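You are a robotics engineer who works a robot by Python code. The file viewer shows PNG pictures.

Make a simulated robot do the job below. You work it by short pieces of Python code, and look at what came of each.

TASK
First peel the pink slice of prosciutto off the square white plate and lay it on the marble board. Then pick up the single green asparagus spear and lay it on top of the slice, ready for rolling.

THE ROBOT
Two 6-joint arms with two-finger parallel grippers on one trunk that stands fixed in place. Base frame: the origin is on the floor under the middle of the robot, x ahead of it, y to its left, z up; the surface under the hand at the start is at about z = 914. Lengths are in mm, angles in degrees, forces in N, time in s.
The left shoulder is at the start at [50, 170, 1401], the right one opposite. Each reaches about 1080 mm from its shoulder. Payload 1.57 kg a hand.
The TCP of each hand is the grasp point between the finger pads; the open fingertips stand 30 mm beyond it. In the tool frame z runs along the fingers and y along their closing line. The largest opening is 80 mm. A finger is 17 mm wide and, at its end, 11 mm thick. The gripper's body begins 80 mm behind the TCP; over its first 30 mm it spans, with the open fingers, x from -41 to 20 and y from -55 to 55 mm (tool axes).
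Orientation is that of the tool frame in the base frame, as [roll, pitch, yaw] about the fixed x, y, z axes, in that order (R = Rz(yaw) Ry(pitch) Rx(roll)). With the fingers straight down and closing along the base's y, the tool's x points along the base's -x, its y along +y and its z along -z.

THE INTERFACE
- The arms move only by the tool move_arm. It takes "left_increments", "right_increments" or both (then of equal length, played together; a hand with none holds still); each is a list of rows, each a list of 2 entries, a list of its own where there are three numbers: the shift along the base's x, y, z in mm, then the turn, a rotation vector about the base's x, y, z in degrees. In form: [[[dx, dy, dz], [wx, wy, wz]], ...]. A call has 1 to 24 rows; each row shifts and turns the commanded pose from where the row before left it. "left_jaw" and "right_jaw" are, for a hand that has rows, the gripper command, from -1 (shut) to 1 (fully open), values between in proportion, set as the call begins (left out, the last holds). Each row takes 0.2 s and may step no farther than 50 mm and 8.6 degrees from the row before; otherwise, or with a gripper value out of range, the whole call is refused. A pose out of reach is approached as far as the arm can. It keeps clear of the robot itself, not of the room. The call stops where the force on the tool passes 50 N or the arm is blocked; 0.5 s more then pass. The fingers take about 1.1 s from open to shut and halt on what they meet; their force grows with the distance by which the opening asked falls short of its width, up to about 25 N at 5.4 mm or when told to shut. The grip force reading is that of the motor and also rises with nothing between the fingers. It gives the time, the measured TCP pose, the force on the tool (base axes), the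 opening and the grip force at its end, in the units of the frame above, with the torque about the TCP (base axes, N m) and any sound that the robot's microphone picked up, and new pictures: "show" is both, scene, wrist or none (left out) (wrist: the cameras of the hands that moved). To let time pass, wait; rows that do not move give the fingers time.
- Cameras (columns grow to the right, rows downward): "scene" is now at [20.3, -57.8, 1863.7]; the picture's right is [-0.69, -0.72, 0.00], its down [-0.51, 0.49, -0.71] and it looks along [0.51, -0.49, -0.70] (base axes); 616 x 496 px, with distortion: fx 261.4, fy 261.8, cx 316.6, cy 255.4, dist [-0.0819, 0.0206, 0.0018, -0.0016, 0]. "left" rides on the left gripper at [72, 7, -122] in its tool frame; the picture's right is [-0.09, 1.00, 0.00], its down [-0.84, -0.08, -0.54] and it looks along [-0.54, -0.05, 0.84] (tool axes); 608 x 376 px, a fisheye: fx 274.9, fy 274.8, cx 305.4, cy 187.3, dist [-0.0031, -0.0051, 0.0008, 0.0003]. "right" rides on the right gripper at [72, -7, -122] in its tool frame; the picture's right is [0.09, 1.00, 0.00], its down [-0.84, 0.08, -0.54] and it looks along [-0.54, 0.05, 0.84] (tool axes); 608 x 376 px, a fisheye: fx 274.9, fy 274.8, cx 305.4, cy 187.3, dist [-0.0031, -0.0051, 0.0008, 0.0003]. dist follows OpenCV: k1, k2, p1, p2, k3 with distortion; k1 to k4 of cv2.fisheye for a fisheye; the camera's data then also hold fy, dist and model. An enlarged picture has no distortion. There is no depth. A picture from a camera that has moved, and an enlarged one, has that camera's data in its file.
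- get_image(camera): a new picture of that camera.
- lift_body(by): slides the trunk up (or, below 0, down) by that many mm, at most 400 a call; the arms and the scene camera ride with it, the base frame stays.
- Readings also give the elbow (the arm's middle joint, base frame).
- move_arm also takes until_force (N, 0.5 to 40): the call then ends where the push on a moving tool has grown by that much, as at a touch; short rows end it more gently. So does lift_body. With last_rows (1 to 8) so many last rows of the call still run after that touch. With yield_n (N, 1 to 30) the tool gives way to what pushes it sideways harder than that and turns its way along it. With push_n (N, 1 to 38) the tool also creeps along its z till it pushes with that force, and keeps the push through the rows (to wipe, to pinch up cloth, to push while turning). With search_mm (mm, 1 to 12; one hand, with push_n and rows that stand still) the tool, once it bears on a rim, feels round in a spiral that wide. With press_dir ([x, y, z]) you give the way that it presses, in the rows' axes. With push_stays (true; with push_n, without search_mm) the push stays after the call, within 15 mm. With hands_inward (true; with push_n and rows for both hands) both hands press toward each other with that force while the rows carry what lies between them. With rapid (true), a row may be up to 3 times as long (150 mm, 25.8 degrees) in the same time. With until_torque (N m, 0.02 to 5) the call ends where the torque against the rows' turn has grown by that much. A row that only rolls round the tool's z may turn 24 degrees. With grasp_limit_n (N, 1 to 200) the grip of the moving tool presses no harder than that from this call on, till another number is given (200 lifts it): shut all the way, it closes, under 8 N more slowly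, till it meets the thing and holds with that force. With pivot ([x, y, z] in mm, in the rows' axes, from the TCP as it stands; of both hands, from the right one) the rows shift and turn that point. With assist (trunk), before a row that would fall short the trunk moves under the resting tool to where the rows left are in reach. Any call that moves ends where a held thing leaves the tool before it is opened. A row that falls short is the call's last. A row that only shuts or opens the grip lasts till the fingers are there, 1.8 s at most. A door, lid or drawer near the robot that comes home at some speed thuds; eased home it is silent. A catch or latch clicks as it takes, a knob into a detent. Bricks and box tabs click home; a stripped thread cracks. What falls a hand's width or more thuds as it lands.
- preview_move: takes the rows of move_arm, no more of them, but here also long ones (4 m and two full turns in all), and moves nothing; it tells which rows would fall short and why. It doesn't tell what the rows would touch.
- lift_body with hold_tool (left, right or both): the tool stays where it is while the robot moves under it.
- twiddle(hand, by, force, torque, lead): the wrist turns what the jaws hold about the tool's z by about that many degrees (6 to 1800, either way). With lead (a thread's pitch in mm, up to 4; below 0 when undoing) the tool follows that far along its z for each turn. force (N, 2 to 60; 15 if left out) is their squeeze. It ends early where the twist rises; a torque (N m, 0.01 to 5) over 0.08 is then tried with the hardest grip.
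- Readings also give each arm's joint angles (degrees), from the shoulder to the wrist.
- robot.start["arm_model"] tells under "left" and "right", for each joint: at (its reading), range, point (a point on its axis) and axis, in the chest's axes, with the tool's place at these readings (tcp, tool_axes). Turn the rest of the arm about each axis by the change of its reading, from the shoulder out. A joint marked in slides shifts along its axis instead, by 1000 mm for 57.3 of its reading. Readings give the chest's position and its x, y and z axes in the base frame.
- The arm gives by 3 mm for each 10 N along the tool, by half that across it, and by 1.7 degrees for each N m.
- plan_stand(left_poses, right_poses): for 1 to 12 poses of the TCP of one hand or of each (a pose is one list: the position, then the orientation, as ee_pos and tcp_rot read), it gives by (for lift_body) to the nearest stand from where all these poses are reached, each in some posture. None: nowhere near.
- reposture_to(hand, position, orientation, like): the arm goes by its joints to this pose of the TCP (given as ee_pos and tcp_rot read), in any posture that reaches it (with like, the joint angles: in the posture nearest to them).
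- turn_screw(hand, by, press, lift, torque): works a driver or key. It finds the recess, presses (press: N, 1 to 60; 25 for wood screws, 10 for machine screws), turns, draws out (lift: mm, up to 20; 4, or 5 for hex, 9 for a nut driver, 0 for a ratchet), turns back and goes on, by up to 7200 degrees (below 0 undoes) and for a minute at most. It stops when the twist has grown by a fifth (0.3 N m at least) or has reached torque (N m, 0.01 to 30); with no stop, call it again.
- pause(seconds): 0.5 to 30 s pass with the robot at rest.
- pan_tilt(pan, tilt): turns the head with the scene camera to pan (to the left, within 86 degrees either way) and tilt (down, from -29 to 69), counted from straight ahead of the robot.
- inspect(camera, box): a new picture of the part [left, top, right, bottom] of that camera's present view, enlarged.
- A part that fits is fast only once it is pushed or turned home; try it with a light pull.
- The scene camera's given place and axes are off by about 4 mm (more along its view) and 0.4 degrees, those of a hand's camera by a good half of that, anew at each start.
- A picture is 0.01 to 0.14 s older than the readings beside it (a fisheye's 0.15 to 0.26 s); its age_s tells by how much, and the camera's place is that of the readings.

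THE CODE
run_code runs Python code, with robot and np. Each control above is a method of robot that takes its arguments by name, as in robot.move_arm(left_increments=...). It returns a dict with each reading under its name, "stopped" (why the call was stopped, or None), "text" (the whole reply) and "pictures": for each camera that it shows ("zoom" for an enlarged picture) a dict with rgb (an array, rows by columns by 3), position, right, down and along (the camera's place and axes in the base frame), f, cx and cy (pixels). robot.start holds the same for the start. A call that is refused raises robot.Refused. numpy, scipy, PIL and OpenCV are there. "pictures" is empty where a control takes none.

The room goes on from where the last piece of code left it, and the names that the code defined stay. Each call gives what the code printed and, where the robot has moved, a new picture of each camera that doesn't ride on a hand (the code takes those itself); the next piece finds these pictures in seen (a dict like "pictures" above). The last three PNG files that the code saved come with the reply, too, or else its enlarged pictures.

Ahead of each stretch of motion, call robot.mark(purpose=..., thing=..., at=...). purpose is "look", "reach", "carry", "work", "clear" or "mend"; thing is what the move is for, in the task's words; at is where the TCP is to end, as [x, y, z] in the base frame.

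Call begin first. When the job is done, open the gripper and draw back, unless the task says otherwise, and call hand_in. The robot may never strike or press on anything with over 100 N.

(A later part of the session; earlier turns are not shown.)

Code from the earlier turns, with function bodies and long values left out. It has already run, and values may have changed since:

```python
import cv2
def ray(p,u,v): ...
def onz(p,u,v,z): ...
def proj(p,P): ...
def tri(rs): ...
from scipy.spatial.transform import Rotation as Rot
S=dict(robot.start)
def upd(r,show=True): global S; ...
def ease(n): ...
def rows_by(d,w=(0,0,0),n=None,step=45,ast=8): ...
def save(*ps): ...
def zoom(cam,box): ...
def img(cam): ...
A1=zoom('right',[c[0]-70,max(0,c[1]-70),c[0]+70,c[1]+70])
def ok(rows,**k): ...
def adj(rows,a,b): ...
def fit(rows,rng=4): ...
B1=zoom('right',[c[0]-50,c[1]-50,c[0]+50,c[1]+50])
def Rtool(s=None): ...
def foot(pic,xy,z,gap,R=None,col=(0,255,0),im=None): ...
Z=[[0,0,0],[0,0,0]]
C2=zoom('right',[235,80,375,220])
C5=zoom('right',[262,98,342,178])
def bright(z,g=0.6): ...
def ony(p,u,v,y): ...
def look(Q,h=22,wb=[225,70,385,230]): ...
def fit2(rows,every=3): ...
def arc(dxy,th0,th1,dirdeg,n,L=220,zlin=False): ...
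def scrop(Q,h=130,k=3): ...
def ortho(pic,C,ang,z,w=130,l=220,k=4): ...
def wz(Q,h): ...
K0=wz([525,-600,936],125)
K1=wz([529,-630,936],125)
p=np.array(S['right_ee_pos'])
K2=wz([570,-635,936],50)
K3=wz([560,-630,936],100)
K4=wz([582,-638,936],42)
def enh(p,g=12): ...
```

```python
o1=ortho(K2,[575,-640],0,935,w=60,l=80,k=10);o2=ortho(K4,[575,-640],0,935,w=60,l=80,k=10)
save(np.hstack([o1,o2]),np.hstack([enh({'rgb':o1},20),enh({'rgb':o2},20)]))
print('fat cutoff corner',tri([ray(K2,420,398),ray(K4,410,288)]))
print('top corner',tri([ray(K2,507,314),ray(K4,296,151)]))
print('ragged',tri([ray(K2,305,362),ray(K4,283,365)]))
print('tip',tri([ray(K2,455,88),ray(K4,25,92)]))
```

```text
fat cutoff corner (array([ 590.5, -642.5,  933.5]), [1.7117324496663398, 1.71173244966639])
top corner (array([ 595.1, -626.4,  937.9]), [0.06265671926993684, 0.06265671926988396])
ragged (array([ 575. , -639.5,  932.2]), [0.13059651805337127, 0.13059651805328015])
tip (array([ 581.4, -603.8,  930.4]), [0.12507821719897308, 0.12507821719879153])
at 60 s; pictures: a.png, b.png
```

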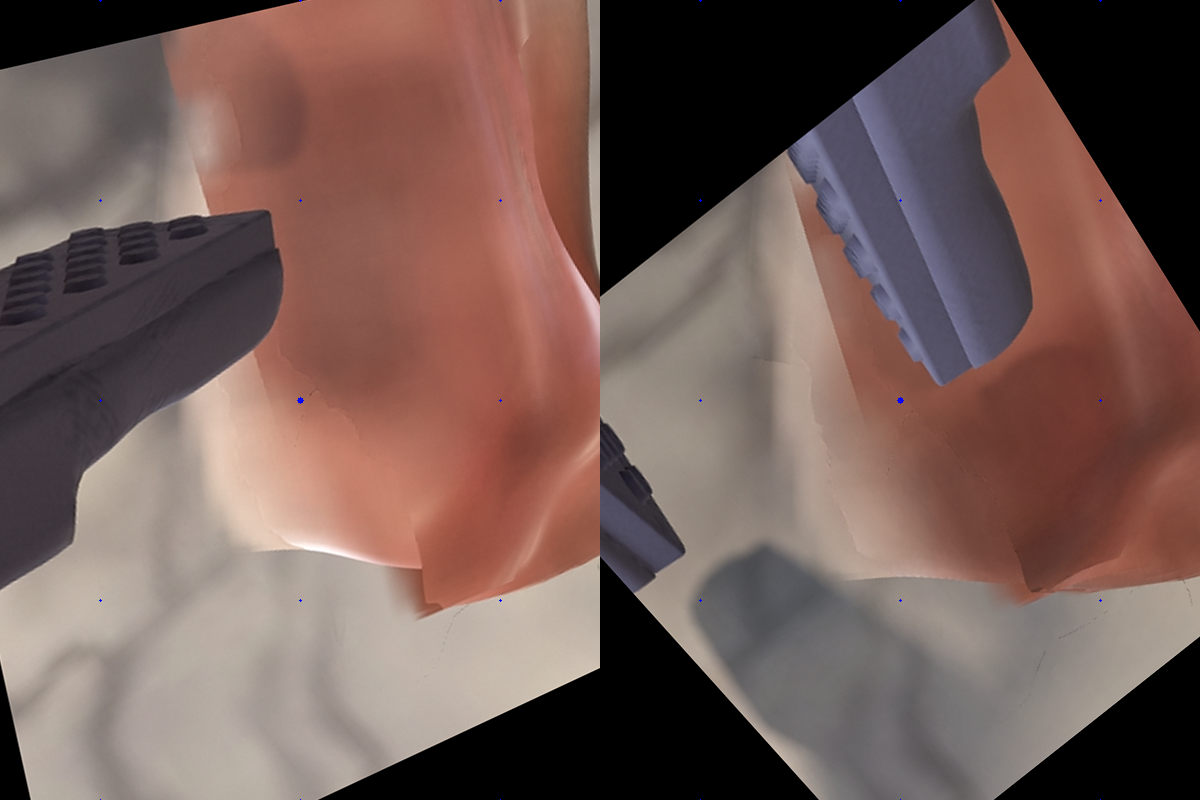

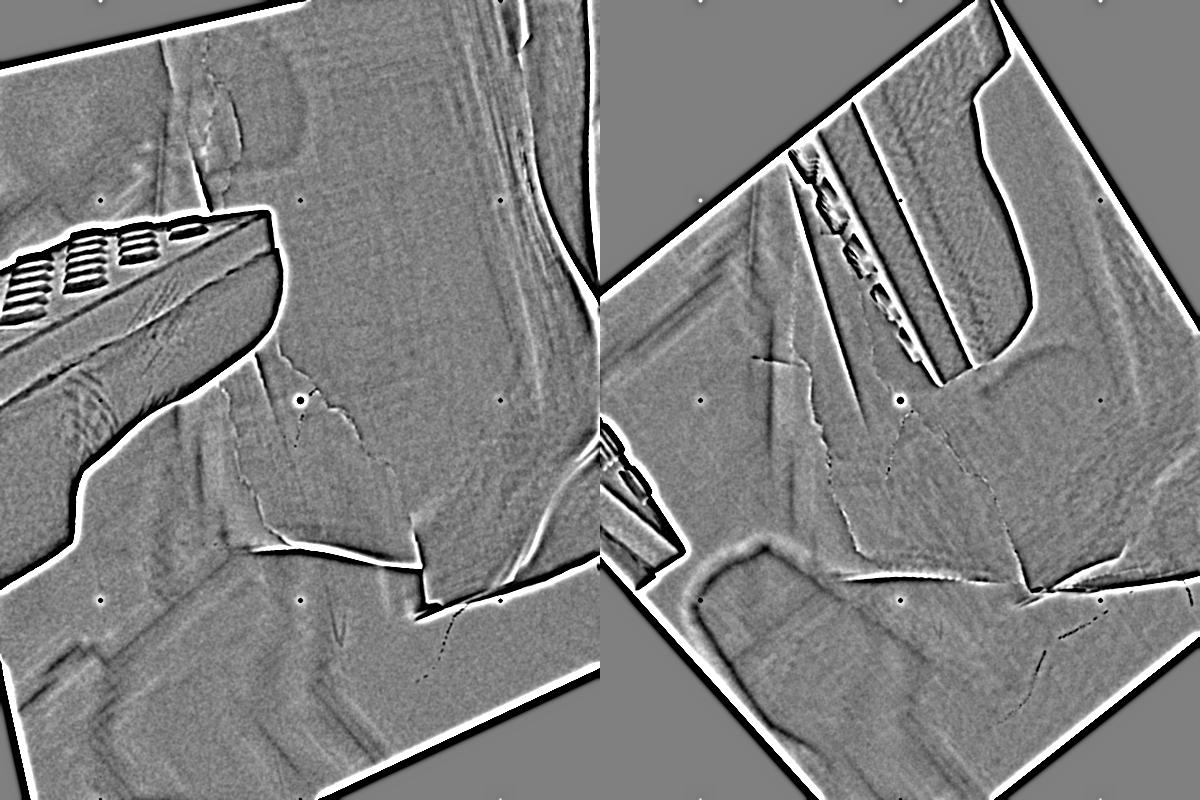

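```python
robot.mark(purpose='mend',thing='pink slice of prosciutto',at=[579,-653,964])
p=np.array(S['right_ee_pos'])
upd(robot.move_arm(right_increments=fit2(rows_by([579-p[0],-653-p[1],0],[0,0,105-33.1],n=13,ast=8.5),every=4),right_jaw=19/40-1))
K5=wz([578,-645,934],42)
upd(robot.lift_body(by=969.5-S['right_ee_pos'][2]))
K6=wz([578,-645,934],50)
save(foot(K6,S['right_ee_pos'],933,S['right_finger_gap']),enh(K6,20))
```

```text
fit [(0, -0.4, 8), (4, 0.4, 6), (8, 0.3, 8), (12, -0.5, 9)]
t 62.8 pos [580.4, -653.3, 991.7] rot [-180.0, -0.3, 105.1] F [0.7, -0.8, -0.3] gap 20.2 gf 0.1 stop None | LF [-0.8, -0.1, -0.5] J [42.4, 0.0, 9.1, 9.1, 0.1, -90.2, 32.7]
t 63.7 pos [579.2, -652.8, 969.7] rot [-180.0, -0.3, 105.0] F [-0.6, -0.5, -0.1] gap 20.2 gf 0.1 stop None | LF [0.5, 0.4, -0.4] J [42.4, 0.0, 9.1, 9.1, 0.1, -90.2, 32.7]
at 64 s; pictures: scene, a.png, b.png
```

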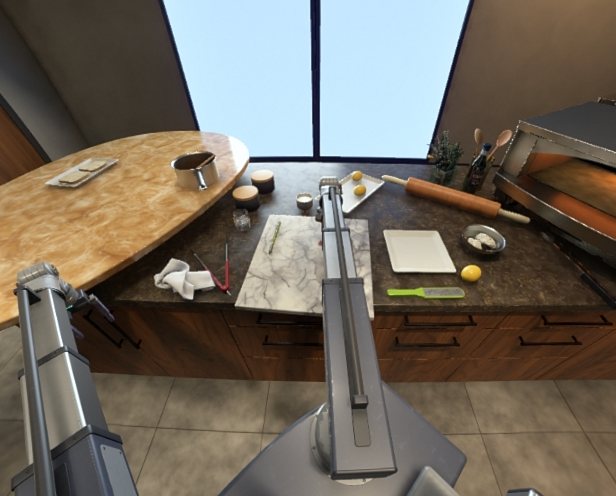

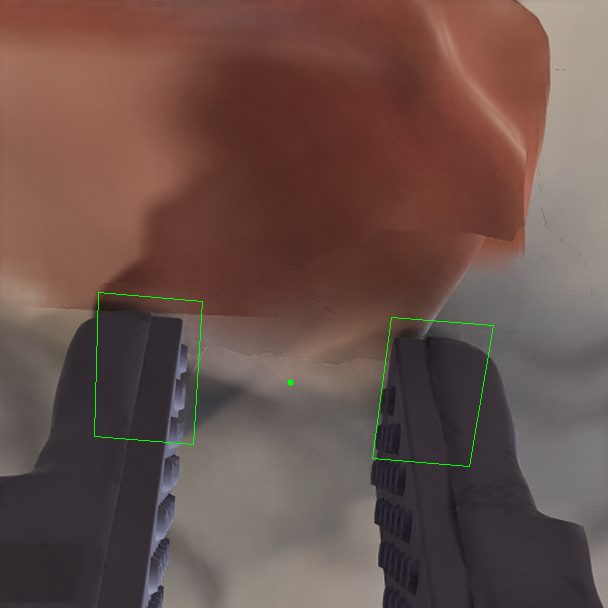

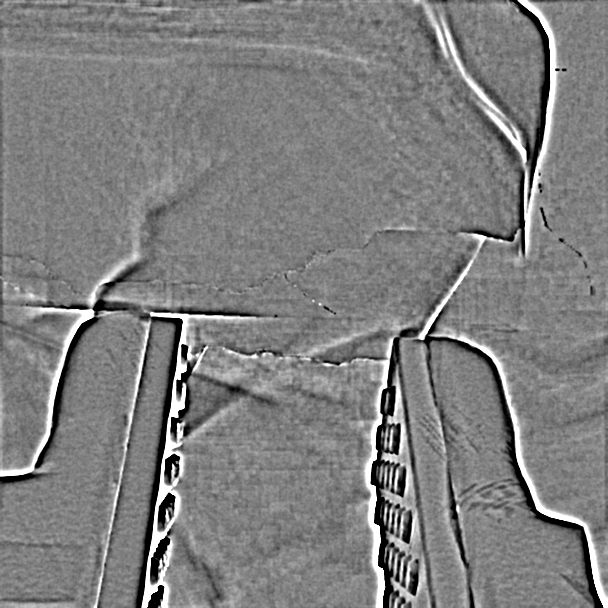

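```python
u=np.array([np.cos(np.radians(18)),np.sin(np.radians(18))]);n_=np.array([u[1],-u[0]])
d=-2.0*u+1.6*n_
upd(robot.move_arm(right_increments=fit2(rows_by([d[0],d[1],0],[0,0,5],n=2))))
K7=zoom('right',[255,95,355,195])
save(K7,enh(K7,20))
```

```text
fit [(0, -0.4, 8), (1, 0.4, 8)]
t 64.4 pos [577.6, -654.9, 969.8] rot [179.9, 0.0, 109.9] F [0.4, 0.7, -0.1] gap 20.2 gf 0.1 stop None | LF [0.3, 0.1, 0.0] J [42.6, 0.0, 9.0, 9.0, 0.1, -89.9, 27.5]
at 64 s; pictures: scene, a.png, b.png
```

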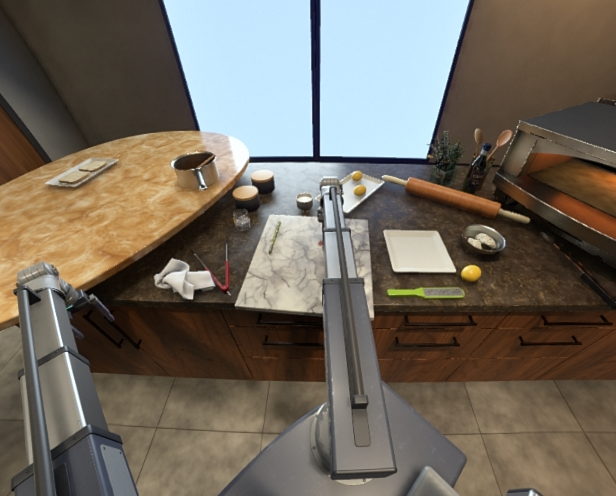

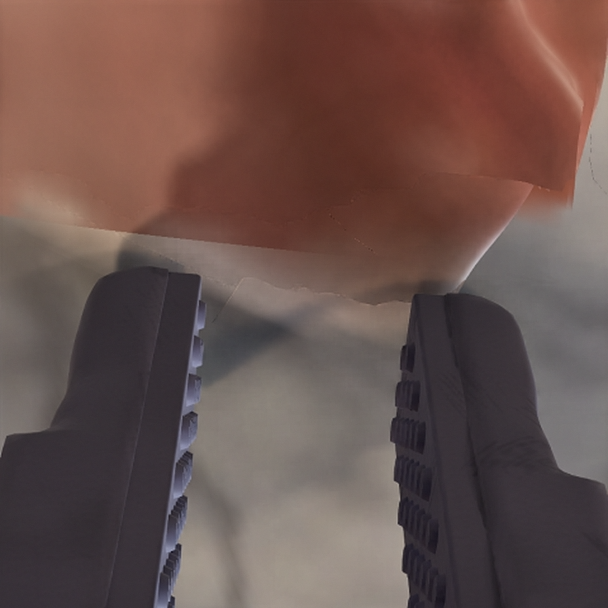

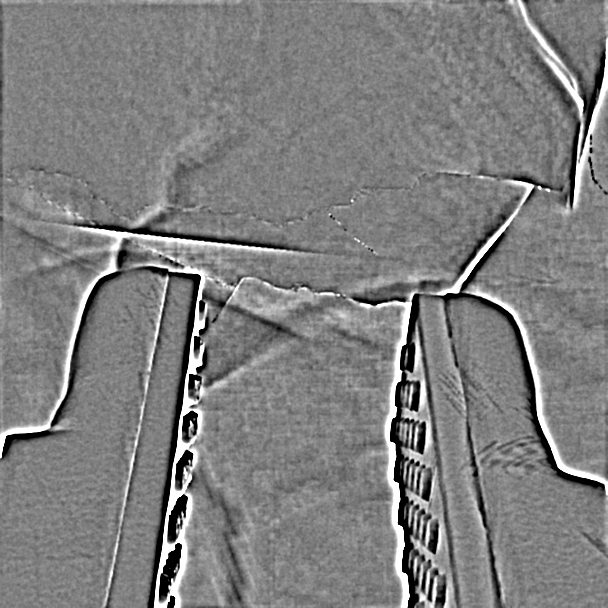

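```python
upd(robot.lift_body(by=-9,until_force=2.5))
K8=zoom('right',[255,95,355,195])
upd(robot.move_arm(right_increments=[Z],right_jaw=-1))
K9=zoom('right',[255,95,355,195]);K10=zoom('right',[165,30,385,250])
save(K8,K9,K10)
```

```text
t 65.5 pos [576.9, -655.4, 965.8] rot [179.8, 0.1, 109.7] F [-0.4, 0.5, 1.3] gap 17.5 gf 0.0 stop the force on the tool changed by as much as was asked; the commanded pose is now the measured one | LF [0.2, -0.4, -0.1] J [42.6, 0.0, 9.0, 9.0, 0.2, -89.8, 27.6]
t 66.7 pos [576.9, -655.2, 965.7] rot [179.8, -0.1, 109.8] F [-0.1, -0.5, 2.9] gap 0.0 gf 19.2 stop None | LF [-0.2, -0.4, -0.3] J [42.6, 0.0, 9.0, 9.0, 0.2, -89.9, 27.6]
at 67 s; pictures: scene, a.png, b.png, c.png
```

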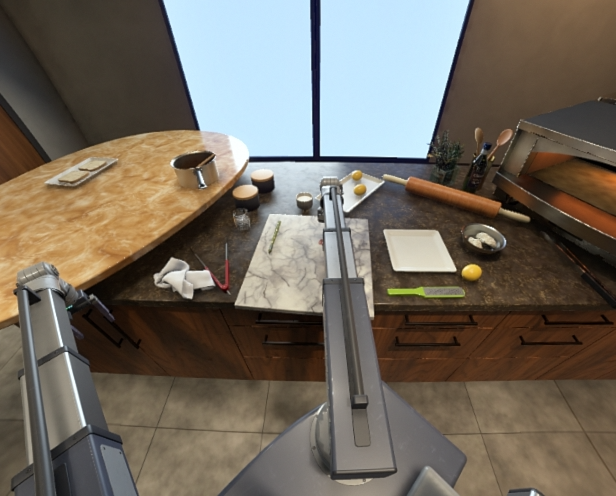

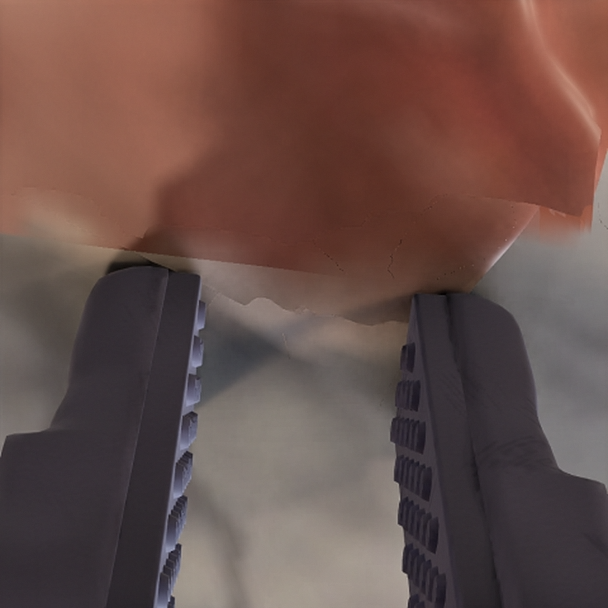

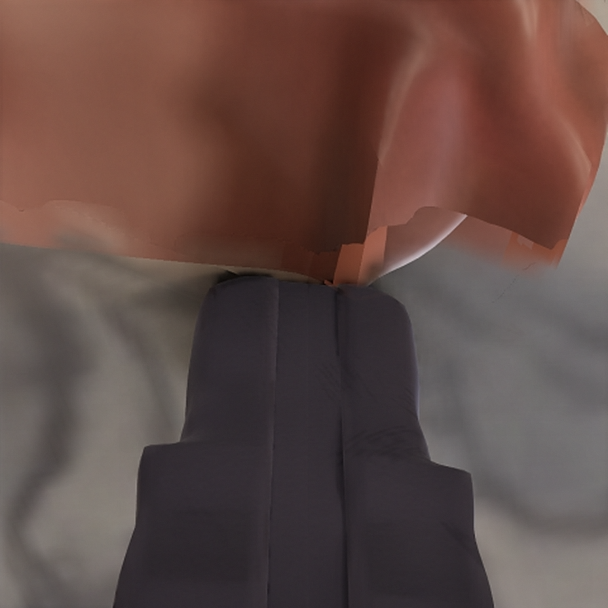

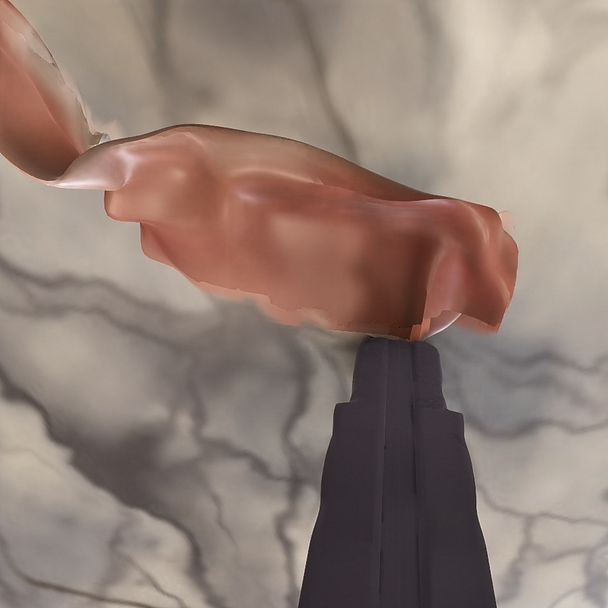

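```python
robot.mark(purpose='mend',thing='pink slice of prosciutto',at=[577,-655,1010])
upd(robot.lift_body(by=25))
M1=zoom('right',[165,20,385,240]);M2=zoom('right',[255,95,355,195]);H9=scrop([560,-635,945],h=170,k=2)
save(M1,M2,H9)
```

```text
t 67.7 pos [578.9, -654.8, 990.3] rot [179.8, -0.1, 109.8] F [0.0, 0.1, 0.0] gap 0.0 gf 19.4 stop None | LF [0.1, 0.4, 0.1] J [42.6, 0.0, 9.1, 9.1, 0.2, -89.9, 27.6]
at 68 s; pictures: scene, a.png, b.png, c.png
```

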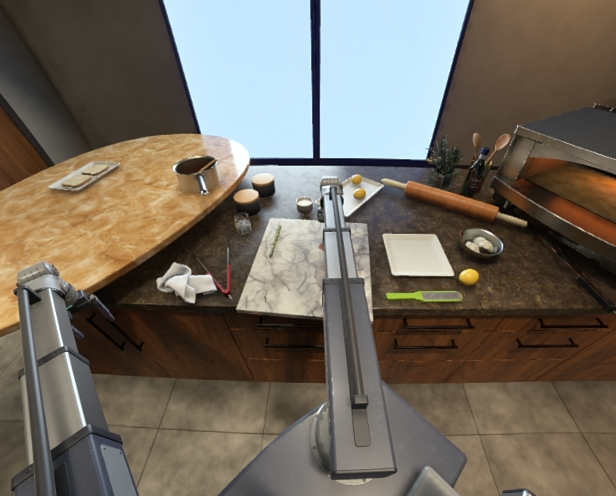

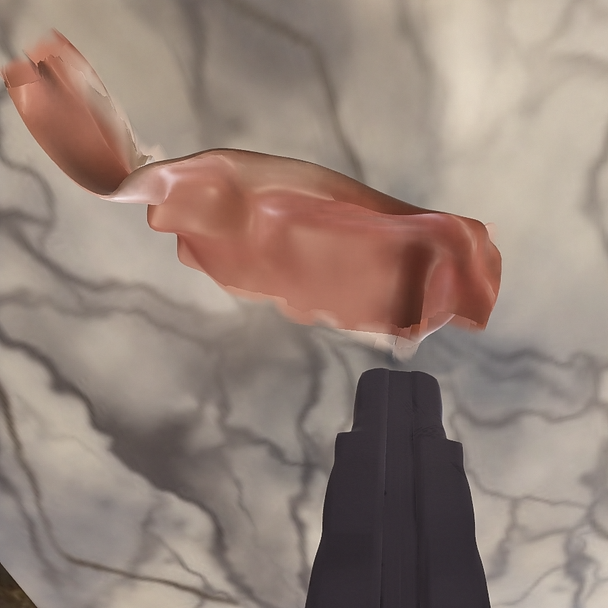

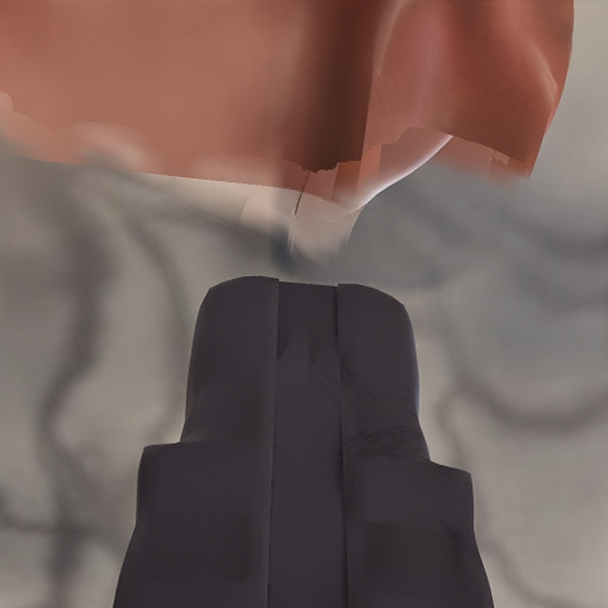

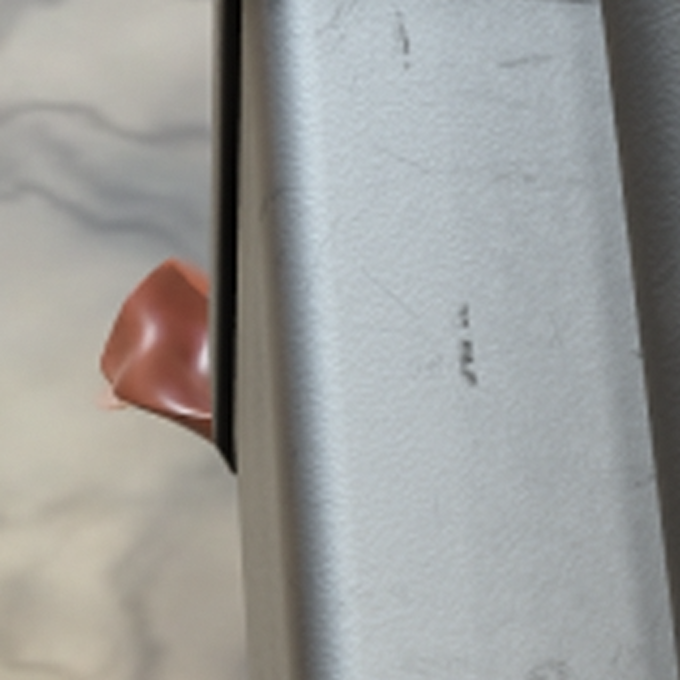

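```python
M3=zoom('right',[282,98,346,150])
im=foot(M3,[576.9,-655.2],934,0.1)
save(bright(M3,0.7),enh(M3,20),im)
```

```text
at 68 s; pictures: a.png, b.png, c.png
```

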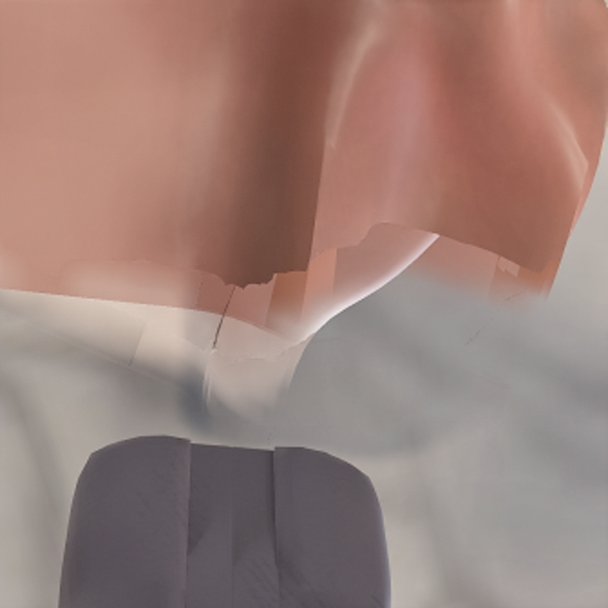

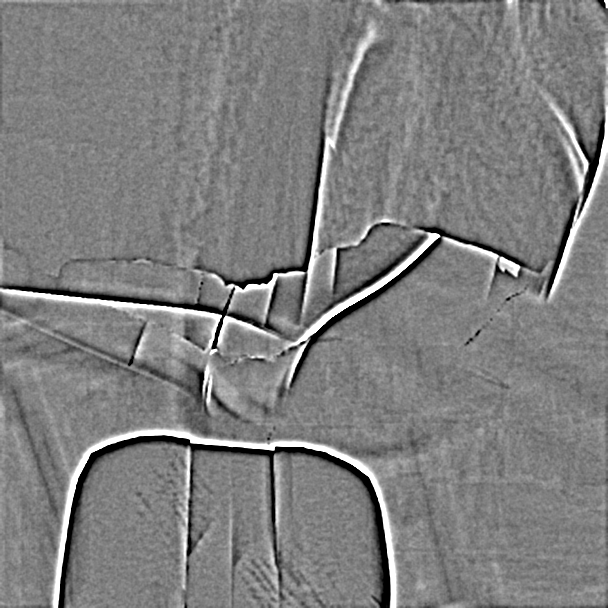

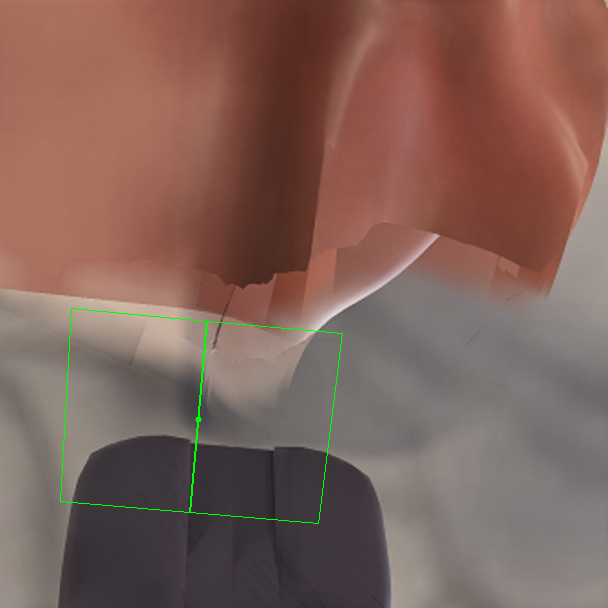

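```python
oa=ortho(K10,[575,-630],0,933,w=80,l=90,k=7);ob=ortho(M1,[575,-630],0,933,w=80,l=90,k=7)
oc=ortho(K9,[577,-635],0,933,w=50,l=60,k=11);od=ortho(M3,[577,-635],0,933,w=50,l=60,k=11)
def shift(p1,p2,C,z=931.5):
    a=ortho(p1,C,0,z,w=40,l=40,k=5);b=ortho(p2,C,0,z,w=40,l=40,k=5)
    f=lambda x:(lambda g:cv2.GaussianBlur(g,(0,0),2)-cv2.GaussianBlur(g,(0,0),8))(cv2.cvtColor(x,cv2.COLOR_RGB2GRAY).astype('f4'))
    r=cv2.matchTemplate(f(b),f(a)[30:-30,30:-30],cv2.TM_CCOEFF_NORMED);_,m,_,l=cv2.minMaxLoc(r)
    return (l[1]-30)/5,(l[0]-30)/5,round(m,2)
for C in ([560,-580],[520,-680],[600,-580],[520,-590]): print(C,shift(K10,M1,C))
save(np.hstack([oa,ob]),np.hstack([bright({'rgb':oc},.7),bright({'rgb':od},.7)]))
```

```text
[560, -580] (-6.0, 6.0, 0.92)
[520, -680] (0.2, 0.0, 0.86)
[600, -580] (6.0, 6.0, 0.73)
[520, -590] (-5.8, 6.0, 0.96)
at 68 s; pictures: a.png, b.png
```

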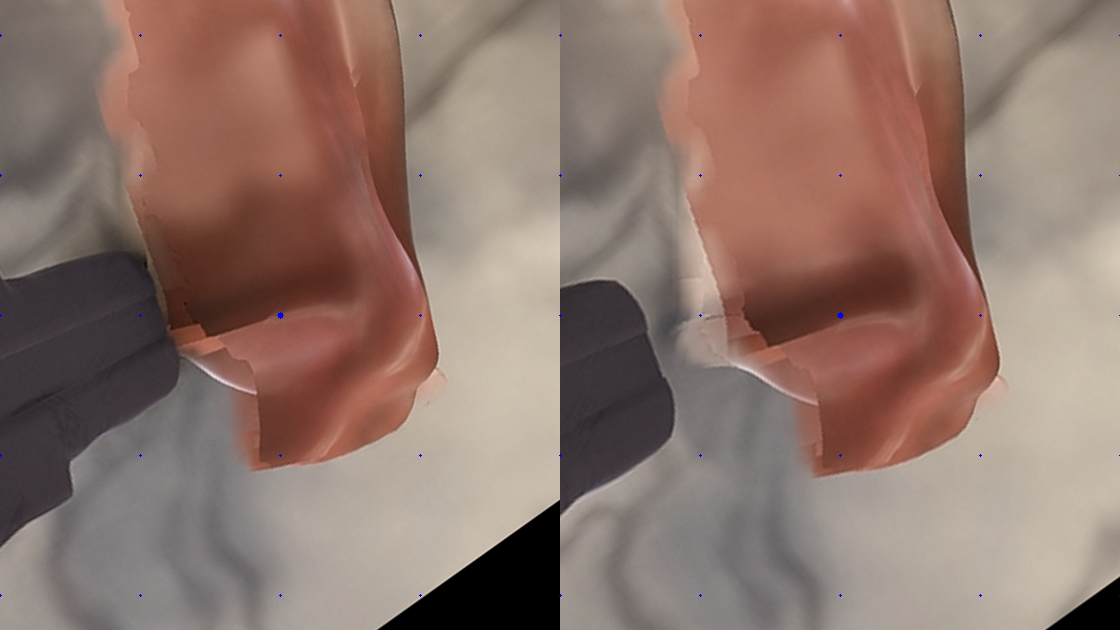

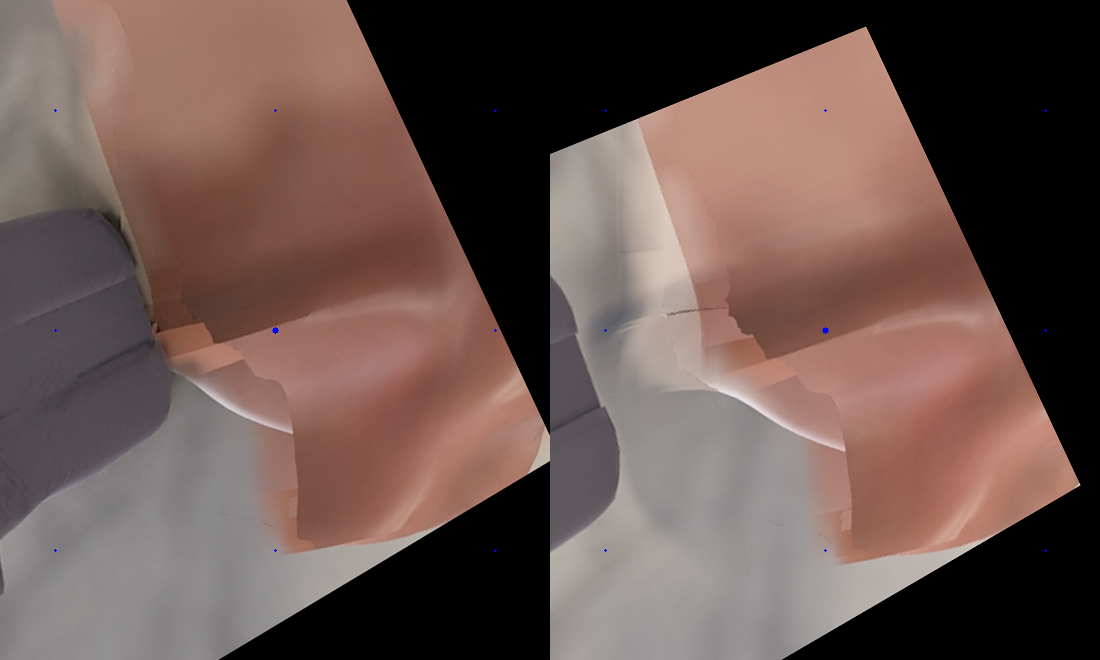

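```python
robot.mark(purpose='mend',thing='pink slice of prosciutto',at=[576,-651.5,965])
a=np.radians(110);tx=np.array([np.cos(a),np.sin(a)]);ty=np.array([tx[1],-tx[0]])
d=3.8*tx+0.5*ty
rows=fit2(rows_by([d[0],d[1],0],n=4))
upd(robot.move_arm(right_increments=rows,right_jaw=16/40-1))
upd(robot.lift_body(by=968.5-S['right_ee_pos'][2]))
K11=zoom('right',[265,100,345,180])
save(bright(K11,.7),enh(K11,20))
```

```text
fit [(0, -0.4, 8), (3, 0.4, 8)]
t 69.2 pos [577.5, -651.8, 989.9] rot [179.8, -0.1, 109.8] F [0.5, -0.9, -0.3] gap 15.9 gf 0.1 stop None | LF [-0.4, 0.5, 0.6] J [42.4, 0.0, 9.0, 9.0, 0.2, -90.0, 27.8]
t 70.0 pos [578.1, -651.6, 969.0] rot [179.8, -0.1, 109.8] F [0.4, -0.3, 0.0] gap 15.9 gf 0.0 stop None | LF [0.4, -0.4, 0.3] J [42.4, 0.0, 9.0, 9.0, 0.2, -90.0, 27.8]
at 70 s; pictures: scene, a.png, b.png
```

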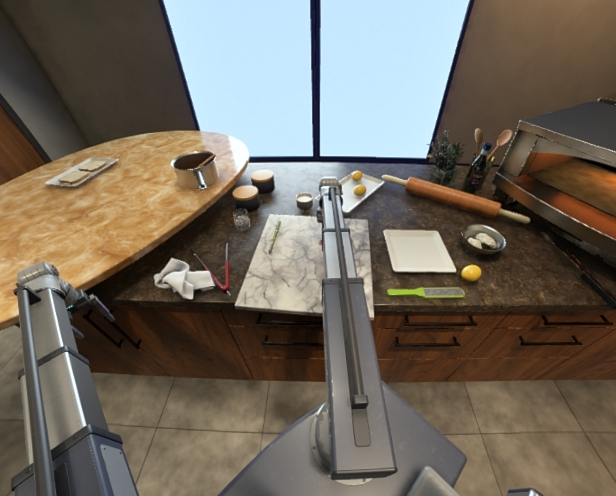

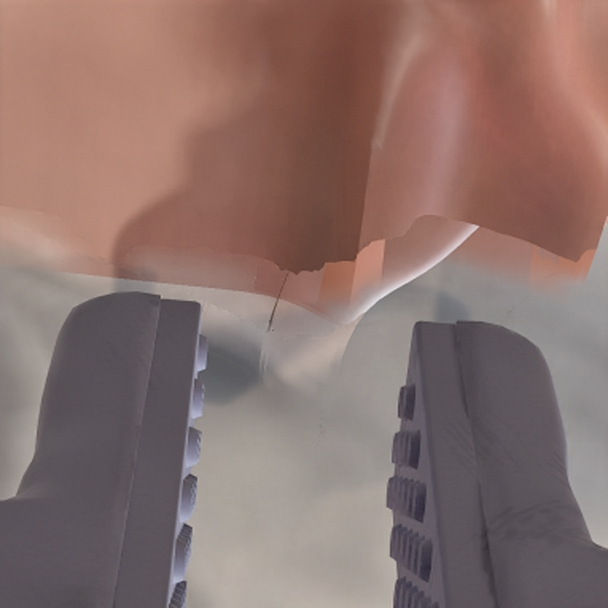

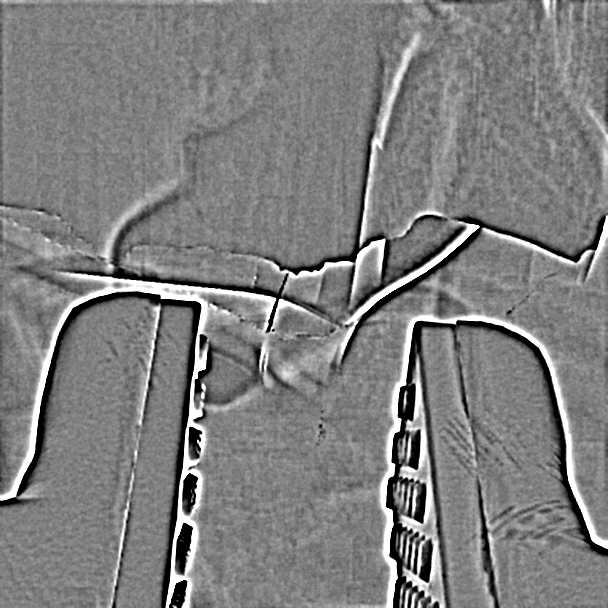

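```python
d=3.0*tx
upd(robot.move_arm(right_increments=fit2(rows_by([d[0],d[1],0],n=2))))
upd(robot.lift_body(by=-8,until_force=3))
K12=zoom('right',[265,100,345,180])
upd(robot.move_arm(right_increments=[Z],right_jaw=-1))
K13=zoom('right',[265,100,345,180]);K14=zoom('right',[165,30,385,250])
save(bright(K12,.7),bright(K13,.7),K14)
```

```text
fit [(0, -0.4, 8), (1, 0.4, 8)]
t 70.6 pos [577.2, -648.0, 969.1] rot [179.8, -0.1, 109.8] F [-0.5, 0.5, -0.5] gap 15.9 gf 0.1 stop None | LF [0.1, 0.1, 0.3] J [42.3, 0.0, 8.9, 8.9, 0.2, -90.0, 27.9]
t 71.7 pos [576.9, -648.3, 967.1] rot [179.9, -0.2, 109.8] F [0.6, -1.1, 7.9] gap 15.9 gf 0.1 stop the force on the tool changed by as much as was asked; the commanded pose is now the measured one | LF [0.4, 0.4, 0.1] J [42.3, 0.0, 8.9, 8.9, 0.2, -90.1, 27.9]
t 73.1 pos [576.9, -647.9, 967.1] rot [179.8, -0.2, 109.8] F [-1.2, -0.5, 6.4] gap 1.5 gf 11.8 stop None | LF [0.1, 0.4, -0.4] J [42.3, 0.0, 8.9, 8.9, 0.3, -90.1, 27.9]
at 73 s; pictures: scene, a.png, b.png, c.png
```

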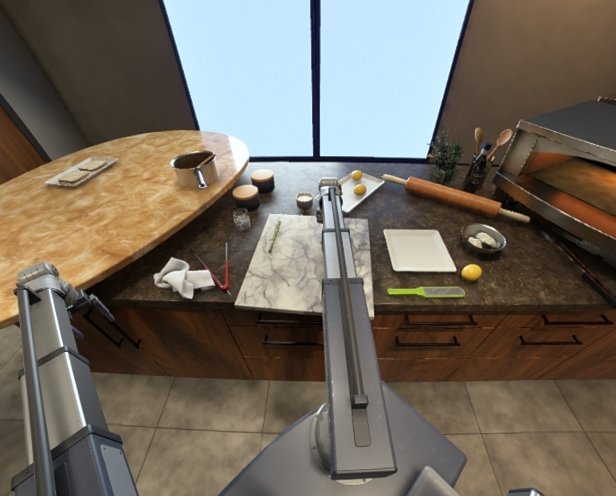

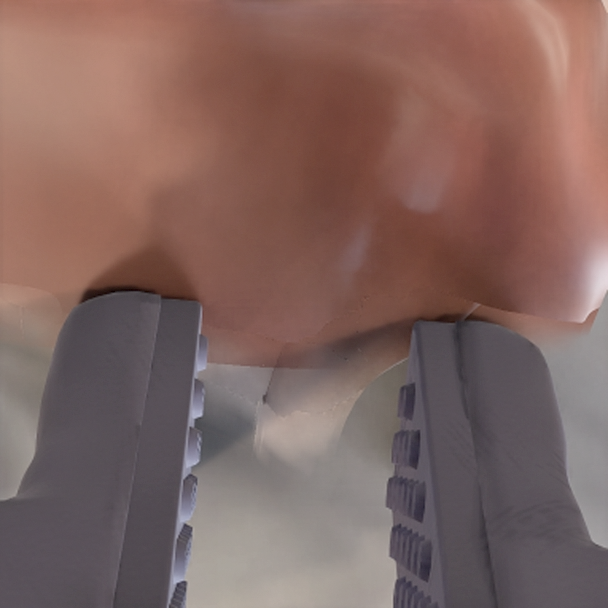

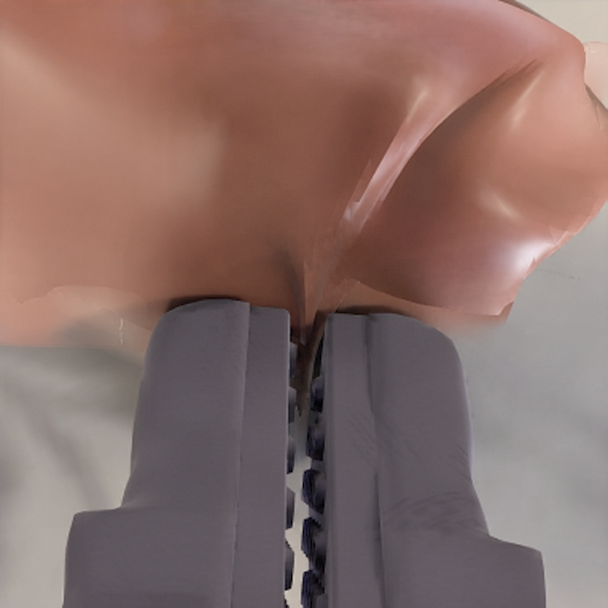

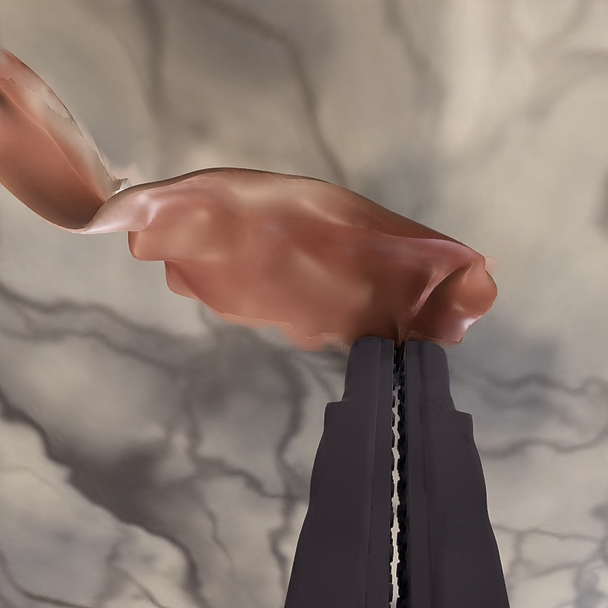

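```python
robot.mark(purpose='mend',thing='pink slice of prosciutto',at=[577,-648,1017])
upd(robot.lift_body(by=50))
N1=zoom('right',[175,10,375,210]);N2=zoom('right',[255,85,355,185]);H10=scrop([565,-640,955],h=170,k=2)
save(N1,bright(N2,.75),H10)
```

```text
t 74.3 pos [578.5, -648.6, 1014.4] rot [179.7, -0.3, 109.8] F [-0.6, 0.8, -0.1] gap 1.5 gf 12.3 stop None | LF [0.0, -0.2, 0.8] J [42.3, 0.0, 8.9, 8.9, 0.3, -90.1, 27.9]
at 74 s; pictures: scene, a.png, b.png, c.png
```

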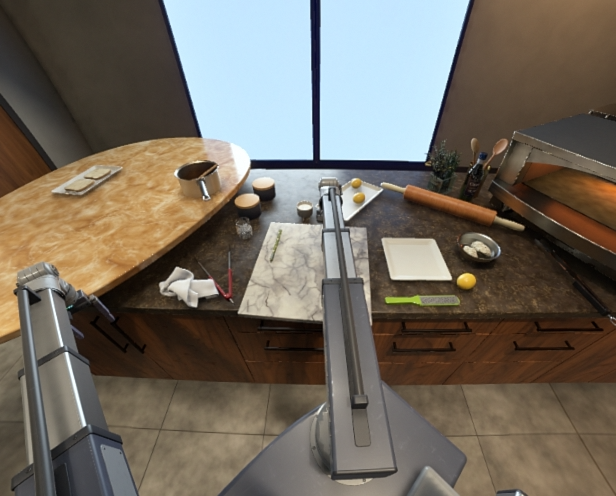

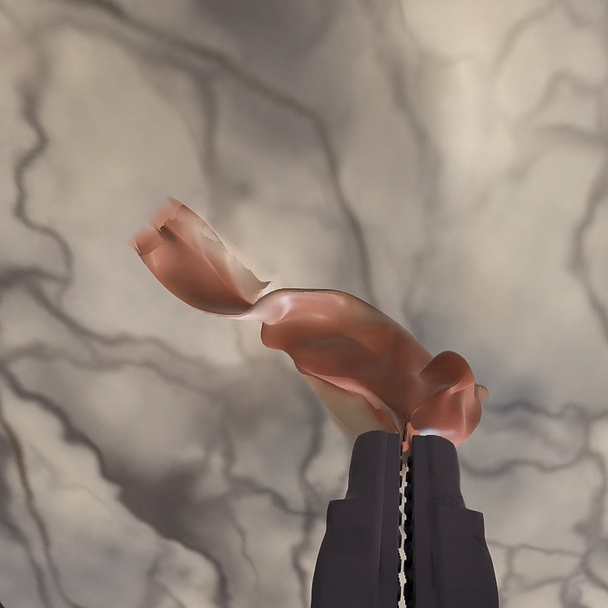

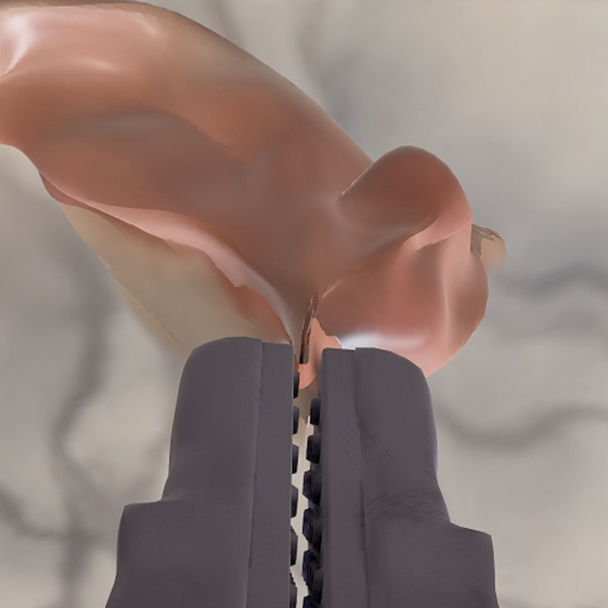

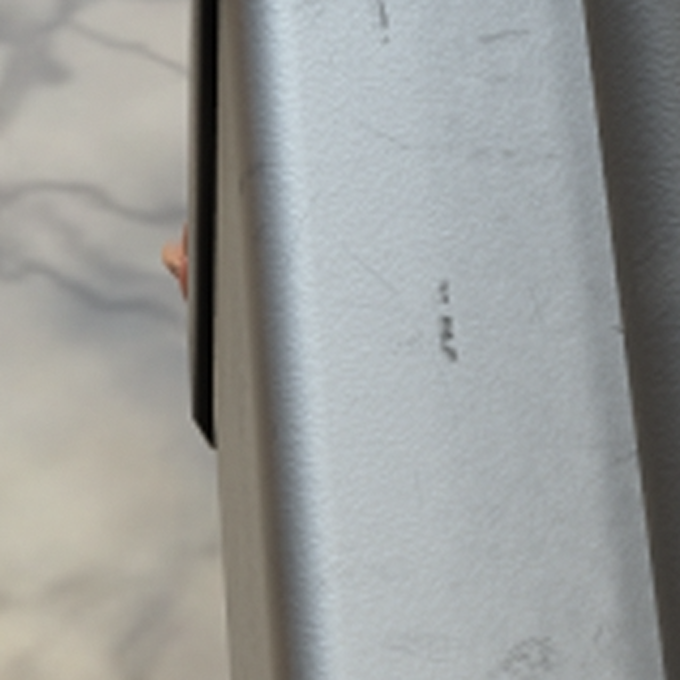

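```python
robot.mark(purpose='mend',thing='pink slice of prosciutto',at=[577,-648,1050])
upd(robot.lift_body(by=35))
N3=zoom('right',[205,30,365,190]);N4=zoom('right',[255,85,355,185]);H11=scrop([565,-640,975],h=170,k=2)
save(N3,bright(N4,.75),H11)
```

```text
t 75.4 pos [577.3, -649.1, 1049.3] rot [179.7, -0.3, 109.8] F [-0.2, 0.0, 0.3] gap 1.5 gf 12.5 stop None | LF [0.0, -0.1, 0.2] J [42.3, 0.0, 8.9, 8.9, 0.3, -90.1, 27.9]
at 75 s; pictures: scene, a.png, b.png, c.png
```

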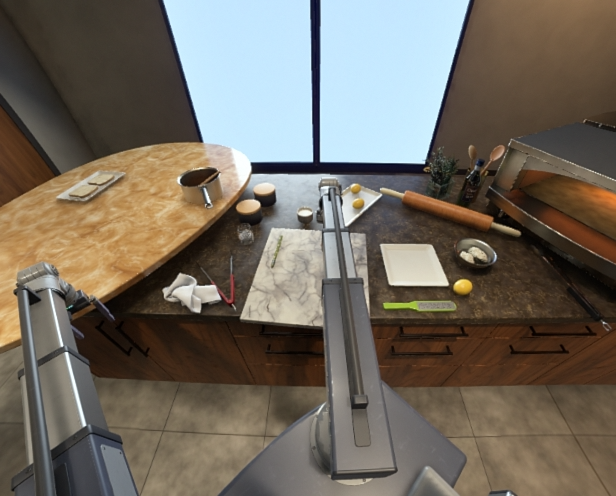

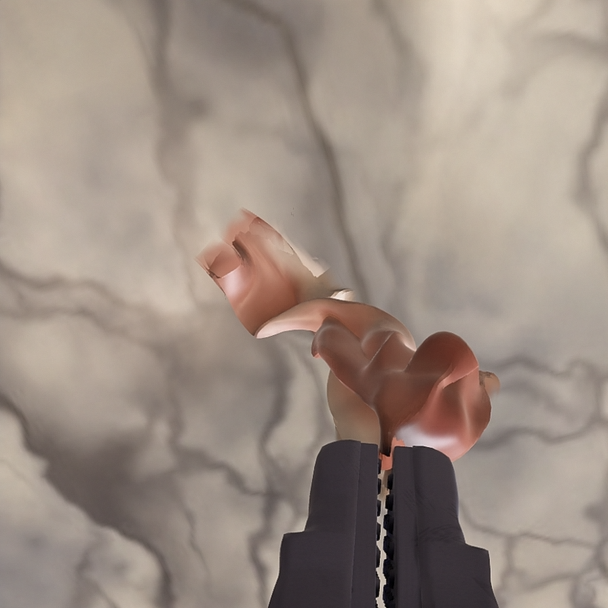

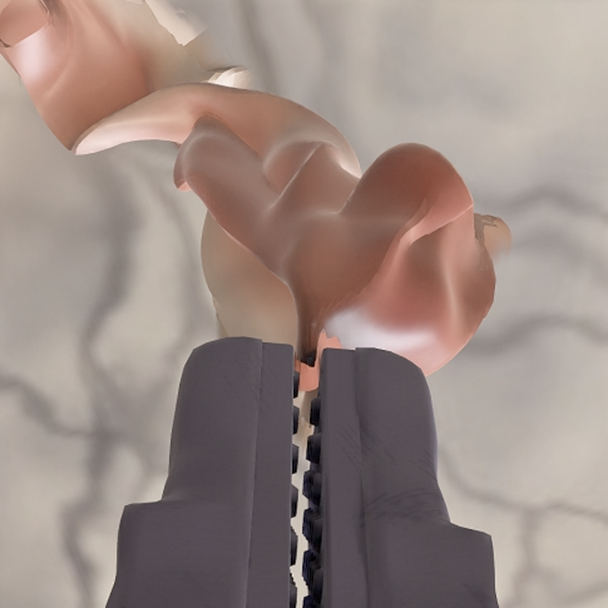

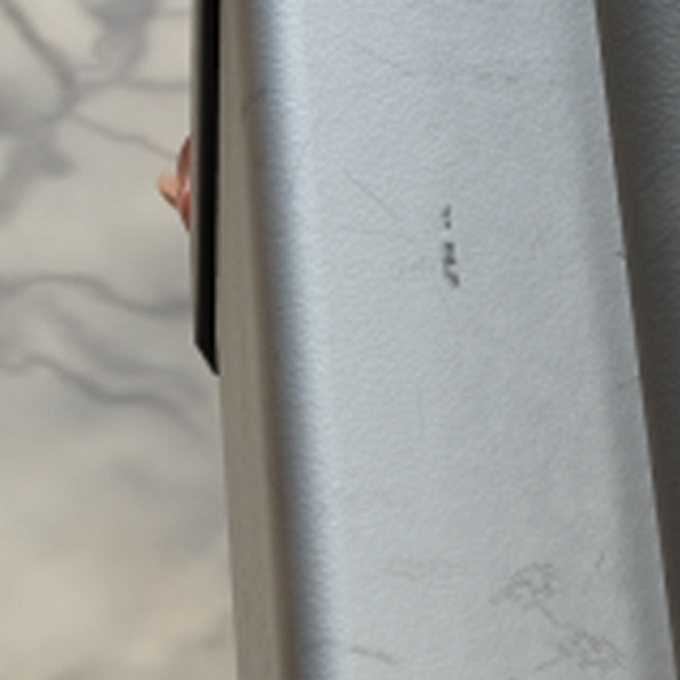

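```python
def Rof(yaw,th=0,dirdeg=0):
    a=np.radians(dirdeg);ax=np.array([np.sin(a),-np.cos(a),0])
    return Rot.from_rotvec(ax*np.radians(th))*Rot.from_euler('xyz',[180,0,yaw],degrees=True)
def state(side='right'):
    R=Rot.from_euler('xyz',S[side+'_tcp_rot'],degrees=True);z=R.apply([0,0,1])
    th=np.degrees(np.arccos(-z[2]));a=np.arctan2(z[1],z[0])
    R0=Rot.from_rotvec(-np.array([np.sin(a),-np.cos(a),0])*np.radians(th))*R;x=R0.apply([1,0,0])
    return np.array([*S[side+'_ee_pos'][:2],np.degrees(np.arctan2(x[1],x[0]))%360,th*np.cos(a),th*np.sin(a)])
def st(x,y,yaw,th=0,d=0): return np.array([x,y,yaw,th*np.cos(np.radians(d)),th*np.sin(np.radians(d))],float)
def rows_states(Q):
    Rs=[Rof(q[2],np.hypot(q[3],q[4]),np.degrees(np.arctan2(q[4],q[3]))) for q in Q]
    Ps=[np.array([q[0],q[1],-220*np.cos(np.radians(np.hypot(q[3],q[4])))]) for q in Q]
    return [[(Ps[i+1]-Ps[i]).tolist(),np.degrees((Rs[i+1]*Rs[i].inv()).as_rotvec()).tolist()] for i in range(len(Q)-1)]
def rows_to(q1,n,side='right'):
    q0=state(side);s=np.r_[0,np.cumsum(ease(n))]
    return rows_states([q0+(q1-q0)*k for k in s])
robot.mark(purpose='mend',thing='pink slice of prosciutto',at=[590,-600,1089])
upd(robot.move_arm(right_increments=fit2(rows_to(st(590,-600,40,35,-5),15),every=4)))
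N5=wz([605,-600,1010],65);H12=scrop([605,-600,1000],h=190,k=2)
save(bright(N5,.8),bright(H12,.8))
```

```text
fit [(0, -0.4, 8), (4, 0.3, 8), (8, 0.0, 7), (12, -1.5, 9), (14, 0.0, 9)]
t 79.0 pos [590.4, -599.4, 1089.4] rot [153.9, -23.7, 45.5] F [0.2, -0.2, -0.3] gap 1.0 gf 11.3 stop None | LF [0.2, 0.2, 0.0] J [45.2, 0.0, 5.4, 5.4, 23.9, -64.2, 89.3]
at 79 s; pictures: scene, a.png, b.png
```

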